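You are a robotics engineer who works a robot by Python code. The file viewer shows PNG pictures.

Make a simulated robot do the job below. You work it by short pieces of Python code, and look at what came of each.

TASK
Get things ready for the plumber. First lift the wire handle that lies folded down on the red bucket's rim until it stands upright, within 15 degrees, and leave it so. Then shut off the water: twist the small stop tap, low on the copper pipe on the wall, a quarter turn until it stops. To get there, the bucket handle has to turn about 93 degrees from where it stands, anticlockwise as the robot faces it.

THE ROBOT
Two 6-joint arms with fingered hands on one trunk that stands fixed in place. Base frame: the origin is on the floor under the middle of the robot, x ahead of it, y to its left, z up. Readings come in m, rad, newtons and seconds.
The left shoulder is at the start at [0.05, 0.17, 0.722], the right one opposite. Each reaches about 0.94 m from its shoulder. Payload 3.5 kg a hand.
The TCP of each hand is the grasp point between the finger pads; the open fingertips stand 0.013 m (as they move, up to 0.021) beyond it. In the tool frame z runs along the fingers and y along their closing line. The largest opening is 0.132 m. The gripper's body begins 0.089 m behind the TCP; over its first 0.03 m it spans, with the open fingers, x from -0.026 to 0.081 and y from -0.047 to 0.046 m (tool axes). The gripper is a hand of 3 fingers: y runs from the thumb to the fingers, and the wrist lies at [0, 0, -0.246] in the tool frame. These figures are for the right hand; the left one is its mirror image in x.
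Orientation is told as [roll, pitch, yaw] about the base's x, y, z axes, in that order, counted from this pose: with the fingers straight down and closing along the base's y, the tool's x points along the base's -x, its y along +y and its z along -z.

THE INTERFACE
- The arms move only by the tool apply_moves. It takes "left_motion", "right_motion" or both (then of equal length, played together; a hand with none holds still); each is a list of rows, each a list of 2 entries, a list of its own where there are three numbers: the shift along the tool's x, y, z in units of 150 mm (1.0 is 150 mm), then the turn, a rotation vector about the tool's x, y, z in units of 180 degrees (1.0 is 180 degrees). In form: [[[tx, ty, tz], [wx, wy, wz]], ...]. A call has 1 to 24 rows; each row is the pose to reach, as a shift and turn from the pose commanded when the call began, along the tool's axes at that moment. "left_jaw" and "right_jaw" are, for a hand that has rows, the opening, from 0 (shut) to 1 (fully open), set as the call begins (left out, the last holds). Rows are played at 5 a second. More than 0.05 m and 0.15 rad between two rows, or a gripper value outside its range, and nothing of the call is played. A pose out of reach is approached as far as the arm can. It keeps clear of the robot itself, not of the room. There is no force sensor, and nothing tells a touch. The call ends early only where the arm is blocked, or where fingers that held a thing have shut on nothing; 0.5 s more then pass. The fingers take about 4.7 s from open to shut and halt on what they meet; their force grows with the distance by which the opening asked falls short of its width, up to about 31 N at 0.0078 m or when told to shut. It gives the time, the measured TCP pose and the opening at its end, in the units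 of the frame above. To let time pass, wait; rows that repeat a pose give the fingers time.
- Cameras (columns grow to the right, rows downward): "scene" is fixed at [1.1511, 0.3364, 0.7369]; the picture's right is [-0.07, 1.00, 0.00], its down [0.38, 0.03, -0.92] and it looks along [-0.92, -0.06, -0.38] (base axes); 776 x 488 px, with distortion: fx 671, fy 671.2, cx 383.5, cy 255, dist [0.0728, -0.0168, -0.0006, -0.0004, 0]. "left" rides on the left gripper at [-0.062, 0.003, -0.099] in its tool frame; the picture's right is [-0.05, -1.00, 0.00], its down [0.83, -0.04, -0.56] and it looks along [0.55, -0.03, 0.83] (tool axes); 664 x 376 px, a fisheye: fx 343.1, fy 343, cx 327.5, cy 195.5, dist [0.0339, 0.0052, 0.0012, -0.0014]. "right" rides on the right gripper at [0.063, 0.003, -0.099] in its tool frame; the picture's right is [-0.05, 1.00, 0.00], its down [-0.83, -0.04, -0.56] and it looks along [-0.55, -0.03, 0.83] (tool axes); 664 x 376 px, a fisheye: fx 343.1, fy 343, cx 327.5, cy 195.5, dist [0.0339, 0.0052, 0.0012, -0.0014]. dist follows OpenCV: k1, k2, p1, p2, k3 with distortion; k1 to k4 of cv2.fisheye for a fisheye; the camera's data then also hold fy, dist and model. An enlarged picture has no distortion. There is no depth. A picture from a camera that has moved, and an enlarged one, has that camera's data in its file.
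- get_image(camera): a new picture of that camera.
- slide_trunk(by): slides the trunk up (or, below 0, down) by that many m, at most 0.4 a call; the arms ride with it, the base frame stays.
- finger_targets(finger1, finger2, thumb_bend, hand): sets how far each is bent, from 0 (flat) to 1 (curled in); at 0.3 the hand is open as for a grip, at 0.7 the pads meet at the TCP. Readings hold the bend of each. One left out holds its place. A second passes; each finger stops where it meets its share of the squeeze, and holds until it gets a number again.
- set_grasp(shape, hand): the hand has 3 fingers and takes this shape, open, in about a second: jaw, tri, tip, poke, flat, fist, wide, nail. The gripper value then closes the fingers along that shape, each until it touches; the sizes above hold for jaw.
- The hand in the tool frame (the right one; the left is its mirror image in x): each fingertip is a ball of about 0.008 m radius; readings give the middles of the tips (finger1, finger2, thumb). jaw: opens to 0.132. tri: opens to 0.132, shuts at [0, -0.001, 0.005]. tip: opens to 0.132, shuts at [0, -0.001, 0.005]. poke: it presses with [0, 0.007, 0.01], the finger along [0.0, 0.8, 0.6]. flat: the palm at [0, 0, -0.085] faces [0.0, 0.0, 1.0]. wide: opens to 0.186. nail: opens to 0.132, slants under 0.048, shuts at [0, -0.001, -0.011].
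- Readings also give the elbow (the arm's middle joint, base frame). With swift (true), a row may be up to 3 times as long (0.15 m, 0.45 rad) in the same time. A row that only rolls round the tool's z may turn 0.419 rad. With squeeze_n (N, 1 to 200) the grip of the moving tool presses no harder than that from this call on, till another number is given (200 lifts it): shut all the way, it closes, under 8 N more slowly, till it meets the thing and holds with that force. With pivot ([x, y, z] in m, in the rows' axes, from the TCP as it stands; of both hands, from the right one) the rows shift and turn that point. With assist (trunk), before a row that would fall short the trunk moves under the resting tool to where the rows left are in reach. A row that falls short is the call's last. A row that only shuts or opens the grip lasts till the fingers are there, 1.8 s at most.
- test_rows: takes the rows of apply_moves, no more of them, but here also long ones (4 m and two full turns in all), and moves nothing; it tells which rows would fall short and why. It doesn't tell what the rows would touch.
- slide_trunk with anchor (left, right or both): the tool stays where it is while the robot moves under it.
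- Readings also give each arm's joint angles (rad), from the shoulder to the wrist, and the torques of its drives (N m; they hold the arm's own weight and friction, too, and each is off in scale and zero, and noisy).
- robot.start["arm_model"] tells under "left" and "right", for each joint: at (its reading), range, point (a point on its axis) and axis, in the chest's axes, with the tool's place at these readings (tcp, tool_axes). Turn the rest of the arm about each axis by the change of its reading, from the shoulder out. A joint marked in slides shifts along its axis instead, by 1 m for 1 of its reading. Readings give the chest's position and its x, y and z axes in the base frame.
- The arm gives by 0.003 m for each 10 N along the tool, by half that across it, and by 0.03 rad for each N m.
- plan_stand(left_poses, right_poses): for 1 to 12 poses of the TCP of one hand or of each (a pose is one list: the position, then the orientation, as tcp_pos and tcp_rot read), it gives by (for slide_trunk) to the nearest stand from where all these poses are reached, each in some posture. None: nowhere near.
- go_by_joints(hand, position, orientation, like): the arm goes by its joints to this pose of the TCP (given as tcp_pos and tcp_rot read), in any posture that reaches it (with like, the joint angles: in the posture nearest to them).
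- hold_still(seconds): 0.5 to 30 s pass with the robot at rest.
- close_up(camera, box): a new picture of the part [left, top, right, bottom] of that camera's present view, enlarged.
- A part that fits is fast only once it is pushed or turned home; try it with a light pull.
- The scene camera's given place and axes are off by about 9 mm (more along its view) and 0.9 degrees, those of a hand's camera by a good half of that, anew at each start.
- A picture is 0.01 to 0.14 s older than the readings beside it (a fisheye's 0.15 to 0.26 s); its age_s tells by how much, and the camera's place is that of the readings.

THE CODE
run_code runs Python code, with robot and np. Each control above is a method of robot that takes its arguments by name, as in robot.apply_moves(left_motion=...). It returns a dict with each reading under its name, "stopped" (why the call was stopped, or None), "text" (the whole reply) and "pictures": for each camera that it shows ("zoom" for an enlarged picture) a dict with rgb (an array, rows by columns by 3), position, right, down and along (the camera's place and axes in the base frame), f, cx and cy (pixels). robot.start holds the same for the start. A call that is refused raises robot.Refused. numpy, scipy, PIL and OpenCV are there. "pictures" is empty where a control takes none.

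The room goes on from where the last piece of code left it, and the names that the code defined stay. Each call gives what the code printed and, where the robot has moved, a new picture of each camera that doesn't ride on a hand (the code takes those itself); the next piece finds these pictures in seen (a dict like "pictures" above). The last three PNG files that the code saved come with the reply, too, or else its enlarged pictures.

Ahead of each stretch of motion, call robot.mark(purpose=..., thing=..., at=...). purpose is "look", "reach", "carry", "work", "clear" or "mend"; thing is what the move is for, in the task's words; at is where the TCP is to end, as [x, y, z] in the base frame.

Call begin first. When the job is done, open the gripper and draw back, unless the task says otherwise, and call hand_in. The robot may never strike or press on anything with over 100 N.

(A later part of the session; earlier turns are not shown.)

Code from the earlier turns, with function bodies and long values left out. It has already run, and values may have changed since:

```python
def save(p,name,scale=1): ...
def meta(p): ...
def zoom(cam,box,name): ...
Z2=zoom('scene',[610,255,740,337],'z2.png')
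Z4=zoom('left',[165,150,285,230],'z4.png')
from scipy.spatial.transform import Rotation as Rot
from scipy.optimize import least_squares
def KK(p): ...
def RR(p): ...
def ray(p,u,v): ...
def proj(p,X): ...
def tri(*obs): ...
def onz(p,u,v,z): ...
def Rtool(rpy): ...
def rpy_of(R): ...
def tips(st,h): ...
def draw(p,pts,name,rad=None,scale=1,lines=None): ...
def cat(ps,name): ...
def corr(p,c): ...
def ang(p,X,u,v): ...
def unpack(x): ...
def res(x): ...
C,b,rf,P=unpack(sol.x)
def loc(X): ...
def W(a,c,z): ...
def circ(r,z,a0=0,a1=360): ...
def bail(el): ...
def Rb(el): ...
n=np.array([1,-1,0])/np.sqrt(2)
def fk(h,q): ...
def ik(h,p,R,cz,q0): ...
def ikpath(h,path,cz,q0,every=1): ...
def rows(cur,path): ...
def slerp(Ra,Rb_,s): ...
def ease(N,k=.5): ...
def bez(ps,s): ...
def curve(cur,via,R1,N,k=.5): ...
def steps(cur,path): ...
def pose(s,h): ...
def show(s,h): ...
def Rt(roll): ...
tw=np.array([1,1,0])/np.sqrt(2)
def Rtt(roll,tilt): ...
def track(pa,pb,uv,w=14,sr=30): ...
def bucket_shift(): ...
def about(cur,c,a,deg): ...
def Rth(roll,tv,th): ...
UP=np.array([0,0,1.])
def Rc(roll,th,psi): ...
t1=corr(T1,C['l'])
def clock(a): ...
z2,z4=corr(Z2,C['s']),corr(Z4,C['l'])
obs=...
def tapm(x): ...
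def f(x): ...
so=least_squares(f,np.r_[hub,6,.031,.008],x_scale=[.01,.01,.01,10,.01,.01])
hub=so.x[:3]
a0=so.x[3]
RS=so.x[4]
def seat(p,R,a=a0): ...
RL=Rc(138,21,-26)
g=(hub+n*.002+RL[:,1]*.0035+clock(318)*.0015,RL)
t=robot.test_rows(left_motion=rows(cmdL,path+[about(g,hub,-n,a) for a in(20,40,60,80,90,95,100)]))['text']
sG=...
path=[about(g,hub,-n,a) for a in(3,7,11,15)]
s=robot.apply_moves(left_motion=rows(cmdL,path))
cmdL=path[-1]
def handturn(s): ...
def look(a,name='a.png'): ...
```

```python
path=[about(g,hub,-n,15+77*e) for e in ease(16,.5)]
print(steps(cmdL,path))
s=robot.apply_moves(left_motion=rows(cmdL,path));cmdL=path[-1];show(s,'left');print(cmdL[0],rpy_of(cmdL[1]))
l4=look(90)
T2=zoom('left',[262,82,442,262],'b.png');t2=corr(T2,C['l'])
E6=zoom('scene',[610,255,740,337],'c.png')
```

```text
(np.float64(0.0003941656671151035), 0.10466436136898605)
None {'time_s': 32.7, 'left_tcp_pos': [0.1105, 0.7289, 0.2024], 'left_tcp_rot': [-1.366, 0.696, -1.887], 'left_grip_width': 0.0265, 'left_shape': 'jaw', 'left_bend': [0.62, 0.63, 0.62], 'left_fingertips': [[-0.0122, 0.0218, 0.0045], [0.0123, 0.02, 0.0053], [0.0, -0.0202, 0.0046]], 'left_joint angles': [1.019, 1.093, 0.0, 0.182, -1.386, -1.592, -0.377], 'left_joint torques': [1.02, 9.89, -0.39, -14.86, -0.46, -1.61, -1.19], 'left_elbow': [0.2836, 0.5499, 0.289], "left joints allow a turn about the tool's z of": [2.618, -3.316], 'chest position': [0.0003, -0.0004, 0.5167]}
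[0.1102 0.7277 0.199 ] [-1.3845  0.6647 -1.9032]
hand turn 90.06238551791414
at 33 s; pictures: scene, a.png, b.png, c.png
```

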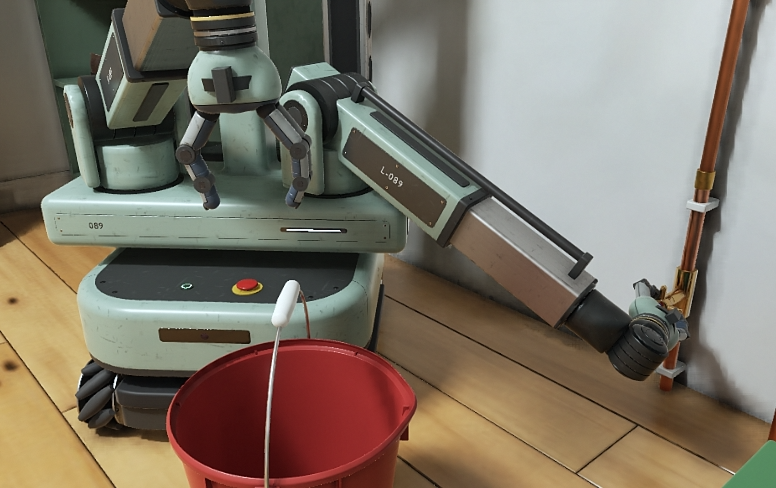

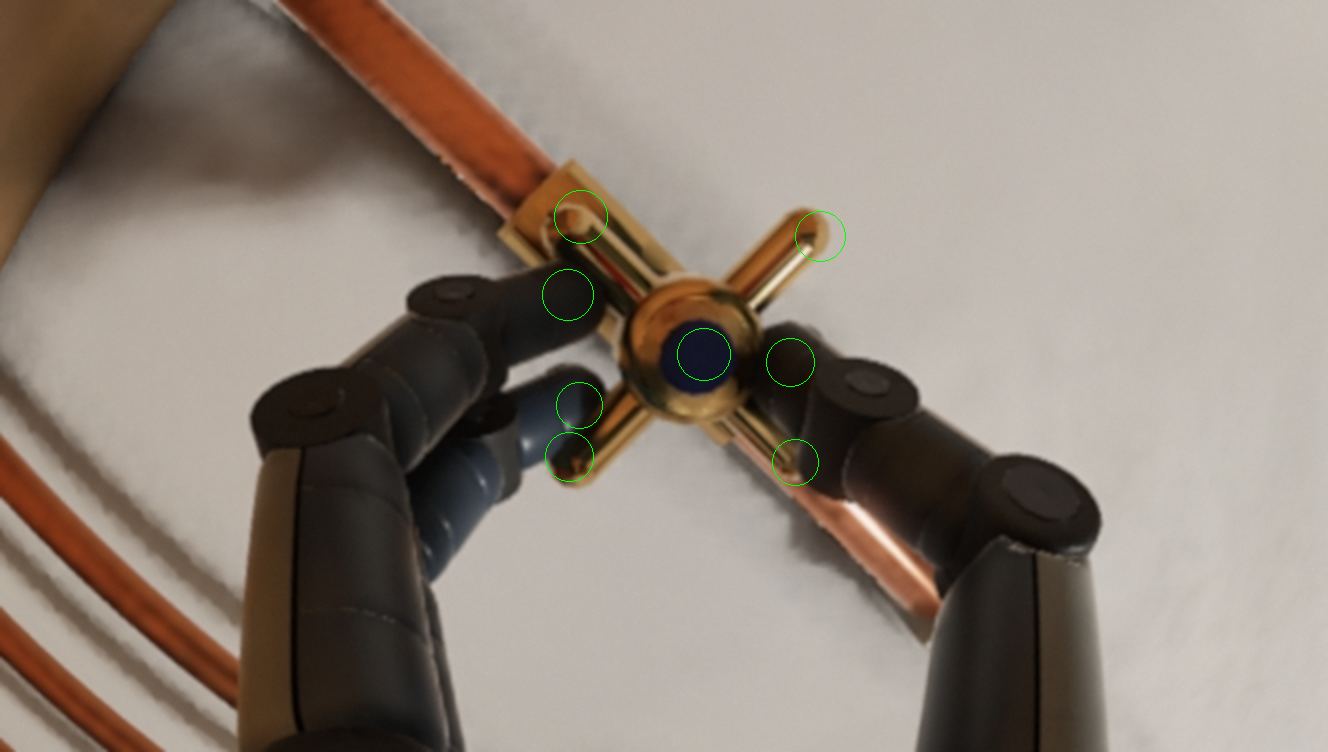

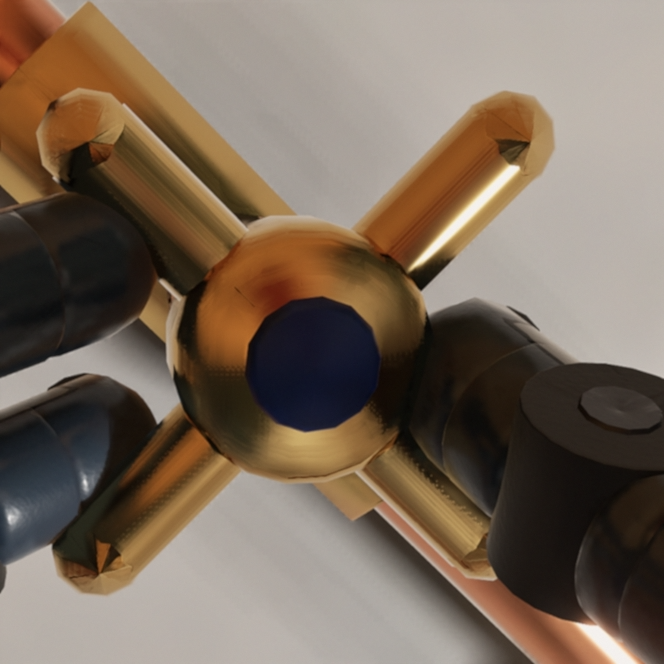

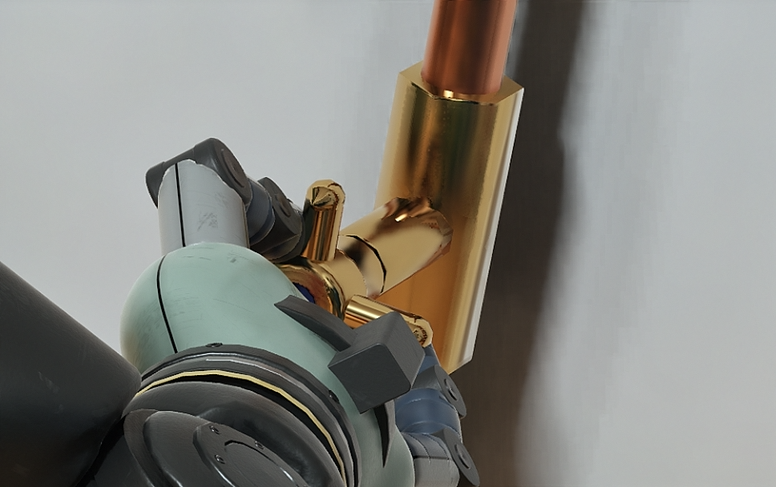

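```python
def onplane(p,u,v):
    o,d=ray(p,u,v);X=o+d*((hub-o)@n)/(d@n)-hub;return np.array([X@tw,X@UP])
def angs(p,uvs):
    q=[onplane(p,*uv) for uv in uvs];return [round(float(np.degrees(np.arctan2(*(q[i]-q[i+2])))),1) for i in(0,1)]
print('start',angs(t1,[(156,522),(157,174),(493,186),(475,522)]))
print('now',angs(t2,[(96,553),(85,136),(508,137),(487,540)]))
e6=corr(E6,C['s'])
for p,uv in[(z2,(334,201)),(e6,(325,199)),(z2,(413,343)),(e6,(414,332))]: print(np.degrees(np.arctan2(*onplane(p,*uv))))
```

```text
start [5.0, 95.7]
now [91.4, -178.2]
5.5336480880514465
0.668648532408633
95.11353945653146
89.07972976471869
at 33 s; pictures: none, as the robot has not moved
```

```python
path=[about(g,hub,-n,a) for a in(93.3,94.5)]
s=robot.apply_moves(left_motion=rows(cmdL,path));cmdL=path[-1];show(s,'left');print(handturn(s))
E7=zoom('scene',[610,255,740,337],'c.png')
print(track(E6,E7,(325,199)),track(E6,E7,(418,330),10,12))
T3=zoom('left',[262,82,442,262],'b.png');t3=corr(T3,C['l'])
```

```text
None {'time_s': 33.4, 'left_tcp_pos': [0.1106, 0.7285, 0.2022], 'left_tcp_rot': [-1.39, 0.665, -1.902], 'left_grip_width': 0.0269, 'left_shape': 'jaw', 'left_bend': [0.61, 0.63, 0.62], 'left_fingertips': [[-0.0119, 0.0249, 0.0049], [0.0123, 0.02, 0.0053], [0.0, -0.0202, 0.0046]], 'left_joint angles': [1.018, 1.089, 0.0, 0.183, -1.395, -1.599, -0.403], 'left_joint torques': [0.89, 10.64, -0.74, -15.29, -0.58, -1.73, -1.5], 'left_elbow': [0.2819, 0.5487, 0.2819], "left joints allow a turn about the tool's z of": [2.443, -3.316], 'chest position': [0.0003, -0.0003, 0.5167]}
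92.12855049345549
((np.int64(325), np.int64(199)), np.float32(0.99741226)) ((np.int64(418), np.int64(330)), np.float32(0.9144944))
at 33 s; pictures: scene, c.png, b.png
```

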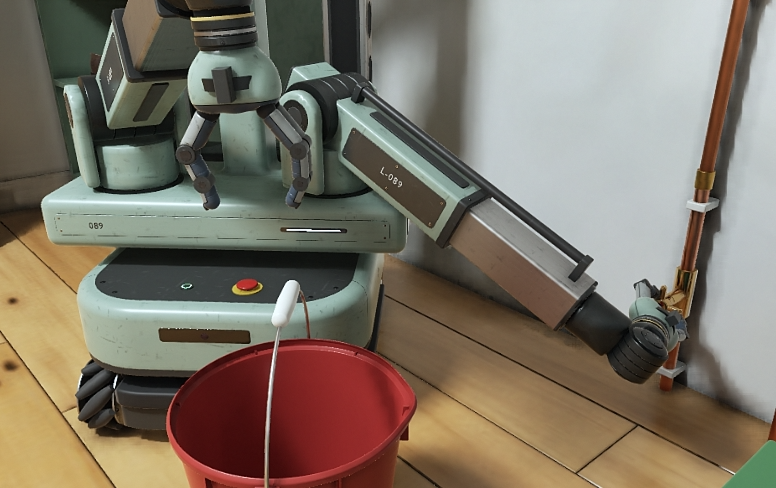

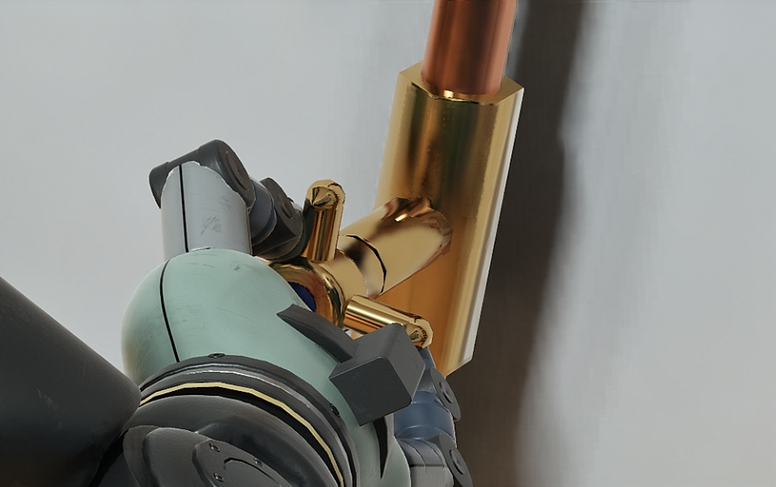

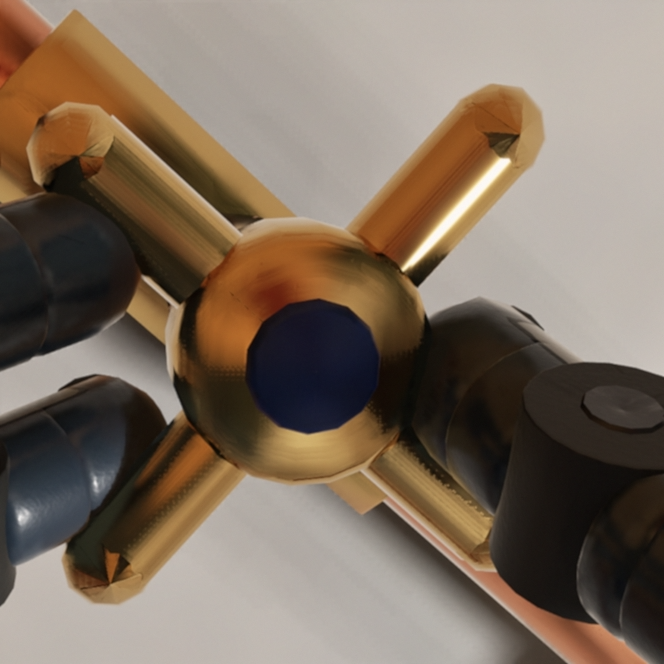

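```python
path=[about(g,hub,-n,a) for a in(93,91.5,90.5,89.7,89.2,89)]
e=path[-1];out=e[0]+n*.13+UP*.08
path+=curve(e,[e[0]-e[1][:,2]*.02,e[0]+n*.08+UP*.02,out],e[1],10,.9)
t=robot.test_rows(left_motion=rows(cmdL,path))['text'];print(t,steps(cmdL,path))
if 'every row' in t:
    robot.mark(purpose='clear',thing='stop tap',at=list(map(float,out)))
    s=robot.apply_moves(left_motion=rows(cmdL,path),left_jaw=.8);cmdL=path[-1];show(s,'left')
    E8=zoom('scene',[610,255,740,337],'a.png');print(track(E6,E8,(325,199)))
    bucket_shift();save(E8,'a.png')
    E3=zoom('scene',[70,190,520,488],'b.png');draw(corr(E3,C['s']),None,'b.png',.008,1.3,[bail(75),bail(105)])
    l5=look(85,'c.png')
```

```text
every row is in reach
left fingertips at the last pose, as now bent (base frame): [[0.204, 0.642, 0.255], [0.208, 0.657, 0.273], [0.189, 0.626, 0.296]] (np.float64(0.0254417632188328), 0.026179938779915167)
None {'time_s': 37.2, 'left_tcp_pos': [0.2011, 0.6349, 0.2806], 'left_tcp_rot': [-1.354, 0.716, -1.884], 'left_grip_width': 0.1054, 'left_shape': 'jaw', 'left_bend': [0.38, 0.38, 0.38], 'left_fingertips': [[-0.0121, 0.0613, 0.0047], [0.0118, 0.062, 0.0061], [-0.0002, -0.0622, 0.0038]], 'left_joint angles': [0.77, 1.21, 0.0, 0.131, -1.288, -1.829, -0.417], 'left_joint torques': [0.47, 12.55, -0.29, -7.56, -0.99, -0.38, -0.06], 'left_elbow': [0.3537, 0.4633, 0.3572], "left joints allow a turn about the tool's z of": [2.443, -3.316], 'chest position': [0.0003, -0.0004, 0.5167]}
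((np.int64(325), np.int64(199)), np.float32(0.91700536))
(695, 269) [-4  0] 0.87 [ 0.0001 -0.0019  0.    ]
(567, 132) [-4  0] 0.95 [ 0.0001 -0.0021  0.    ]
(318, 128) [-4  0] 0.98 [ 0.0001 -0.0022  0.    ]
(124, 255) [ 2 -9] 0.84 [-0.0072 -0.0015 -0.    ]
(322, 468) [-6  0] 0.94 [ 0.0001 -0.0024 -0.    ]
(378, 468) [-3  1] 0.73 [ 0.0006 -0.0011  0.    ]
(198, 445) [-5  0] 0.98 [ 0.0001 -0.002  -0.    ]
(526, 450) [-6  0] 0.84 [ 0.0001 -0.0024 -0.    ]
hand turn 88.80440145394059
at 37 s; pictures: scene, a.png, b.png, c.png
```

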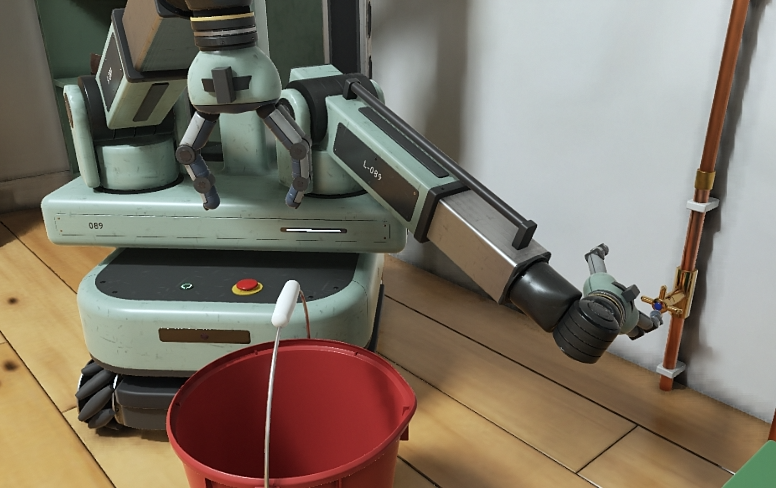

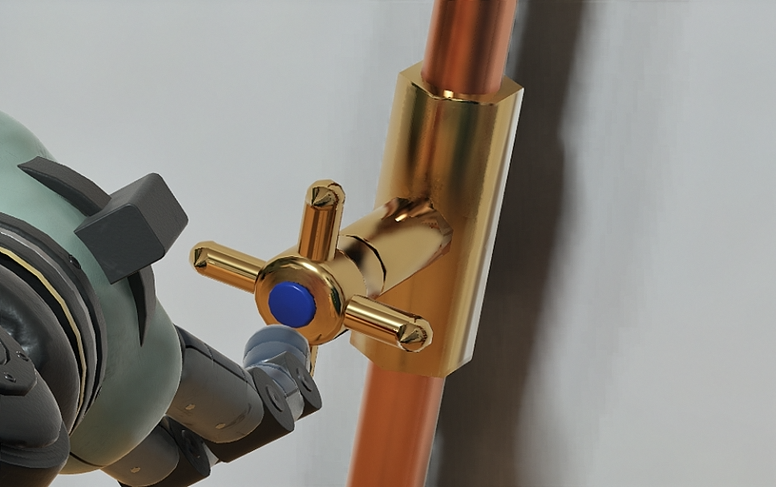

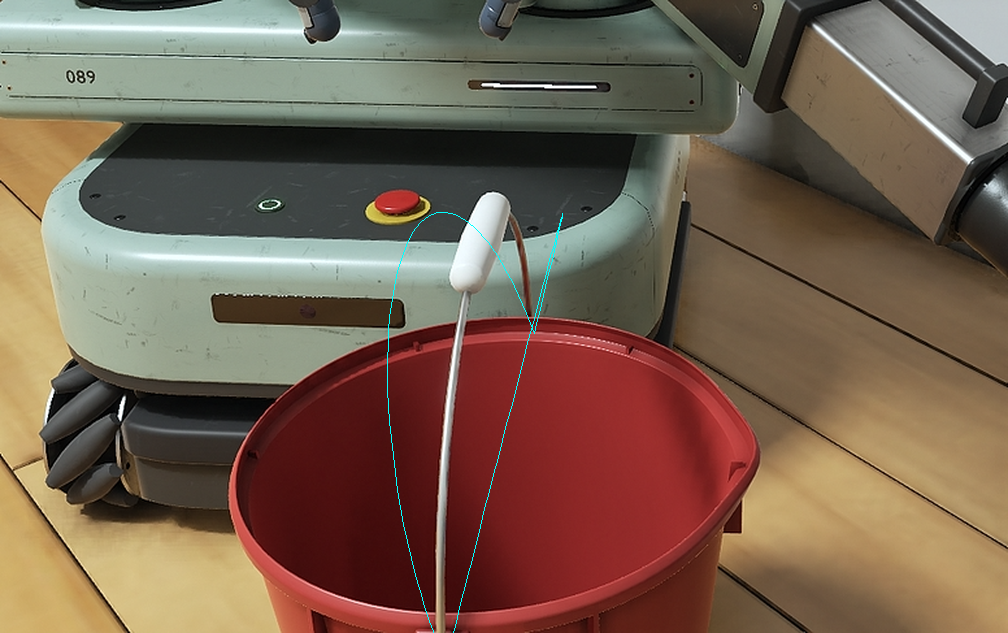

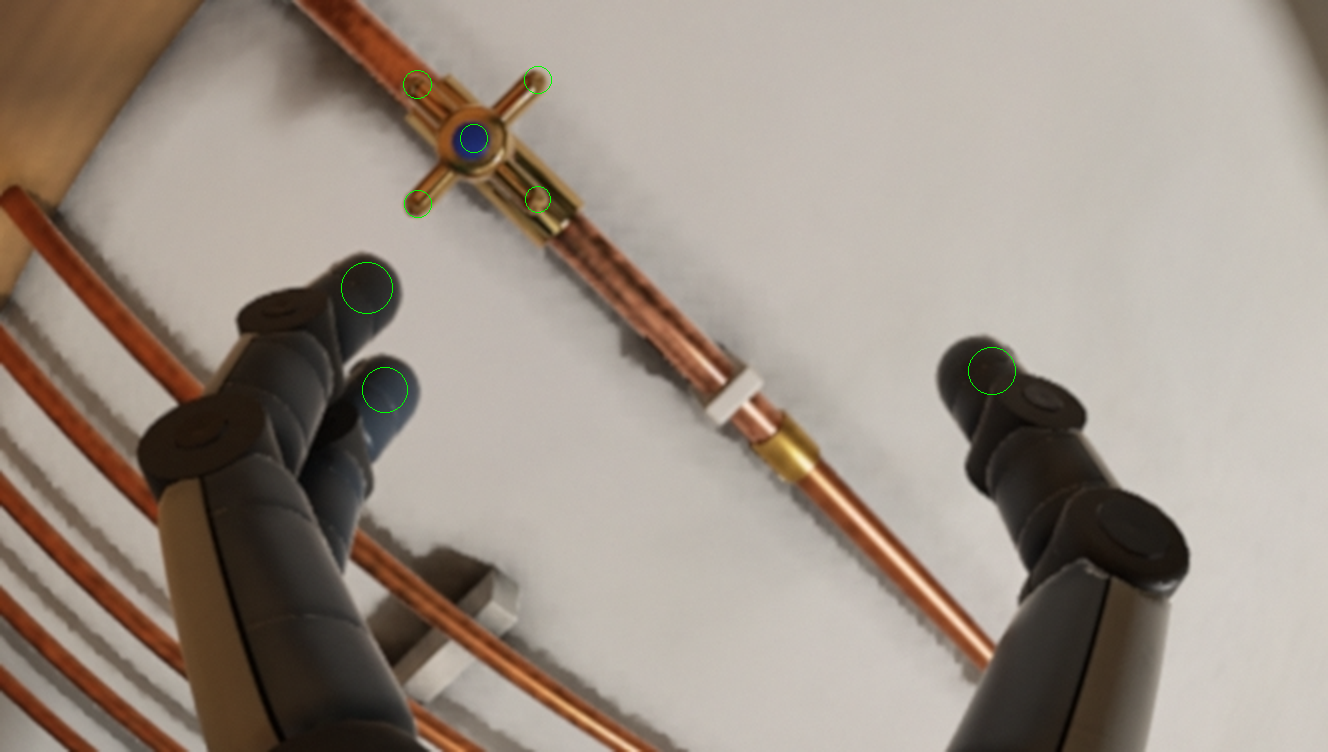

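Request:
hand_in()

```text
Handed in.
```

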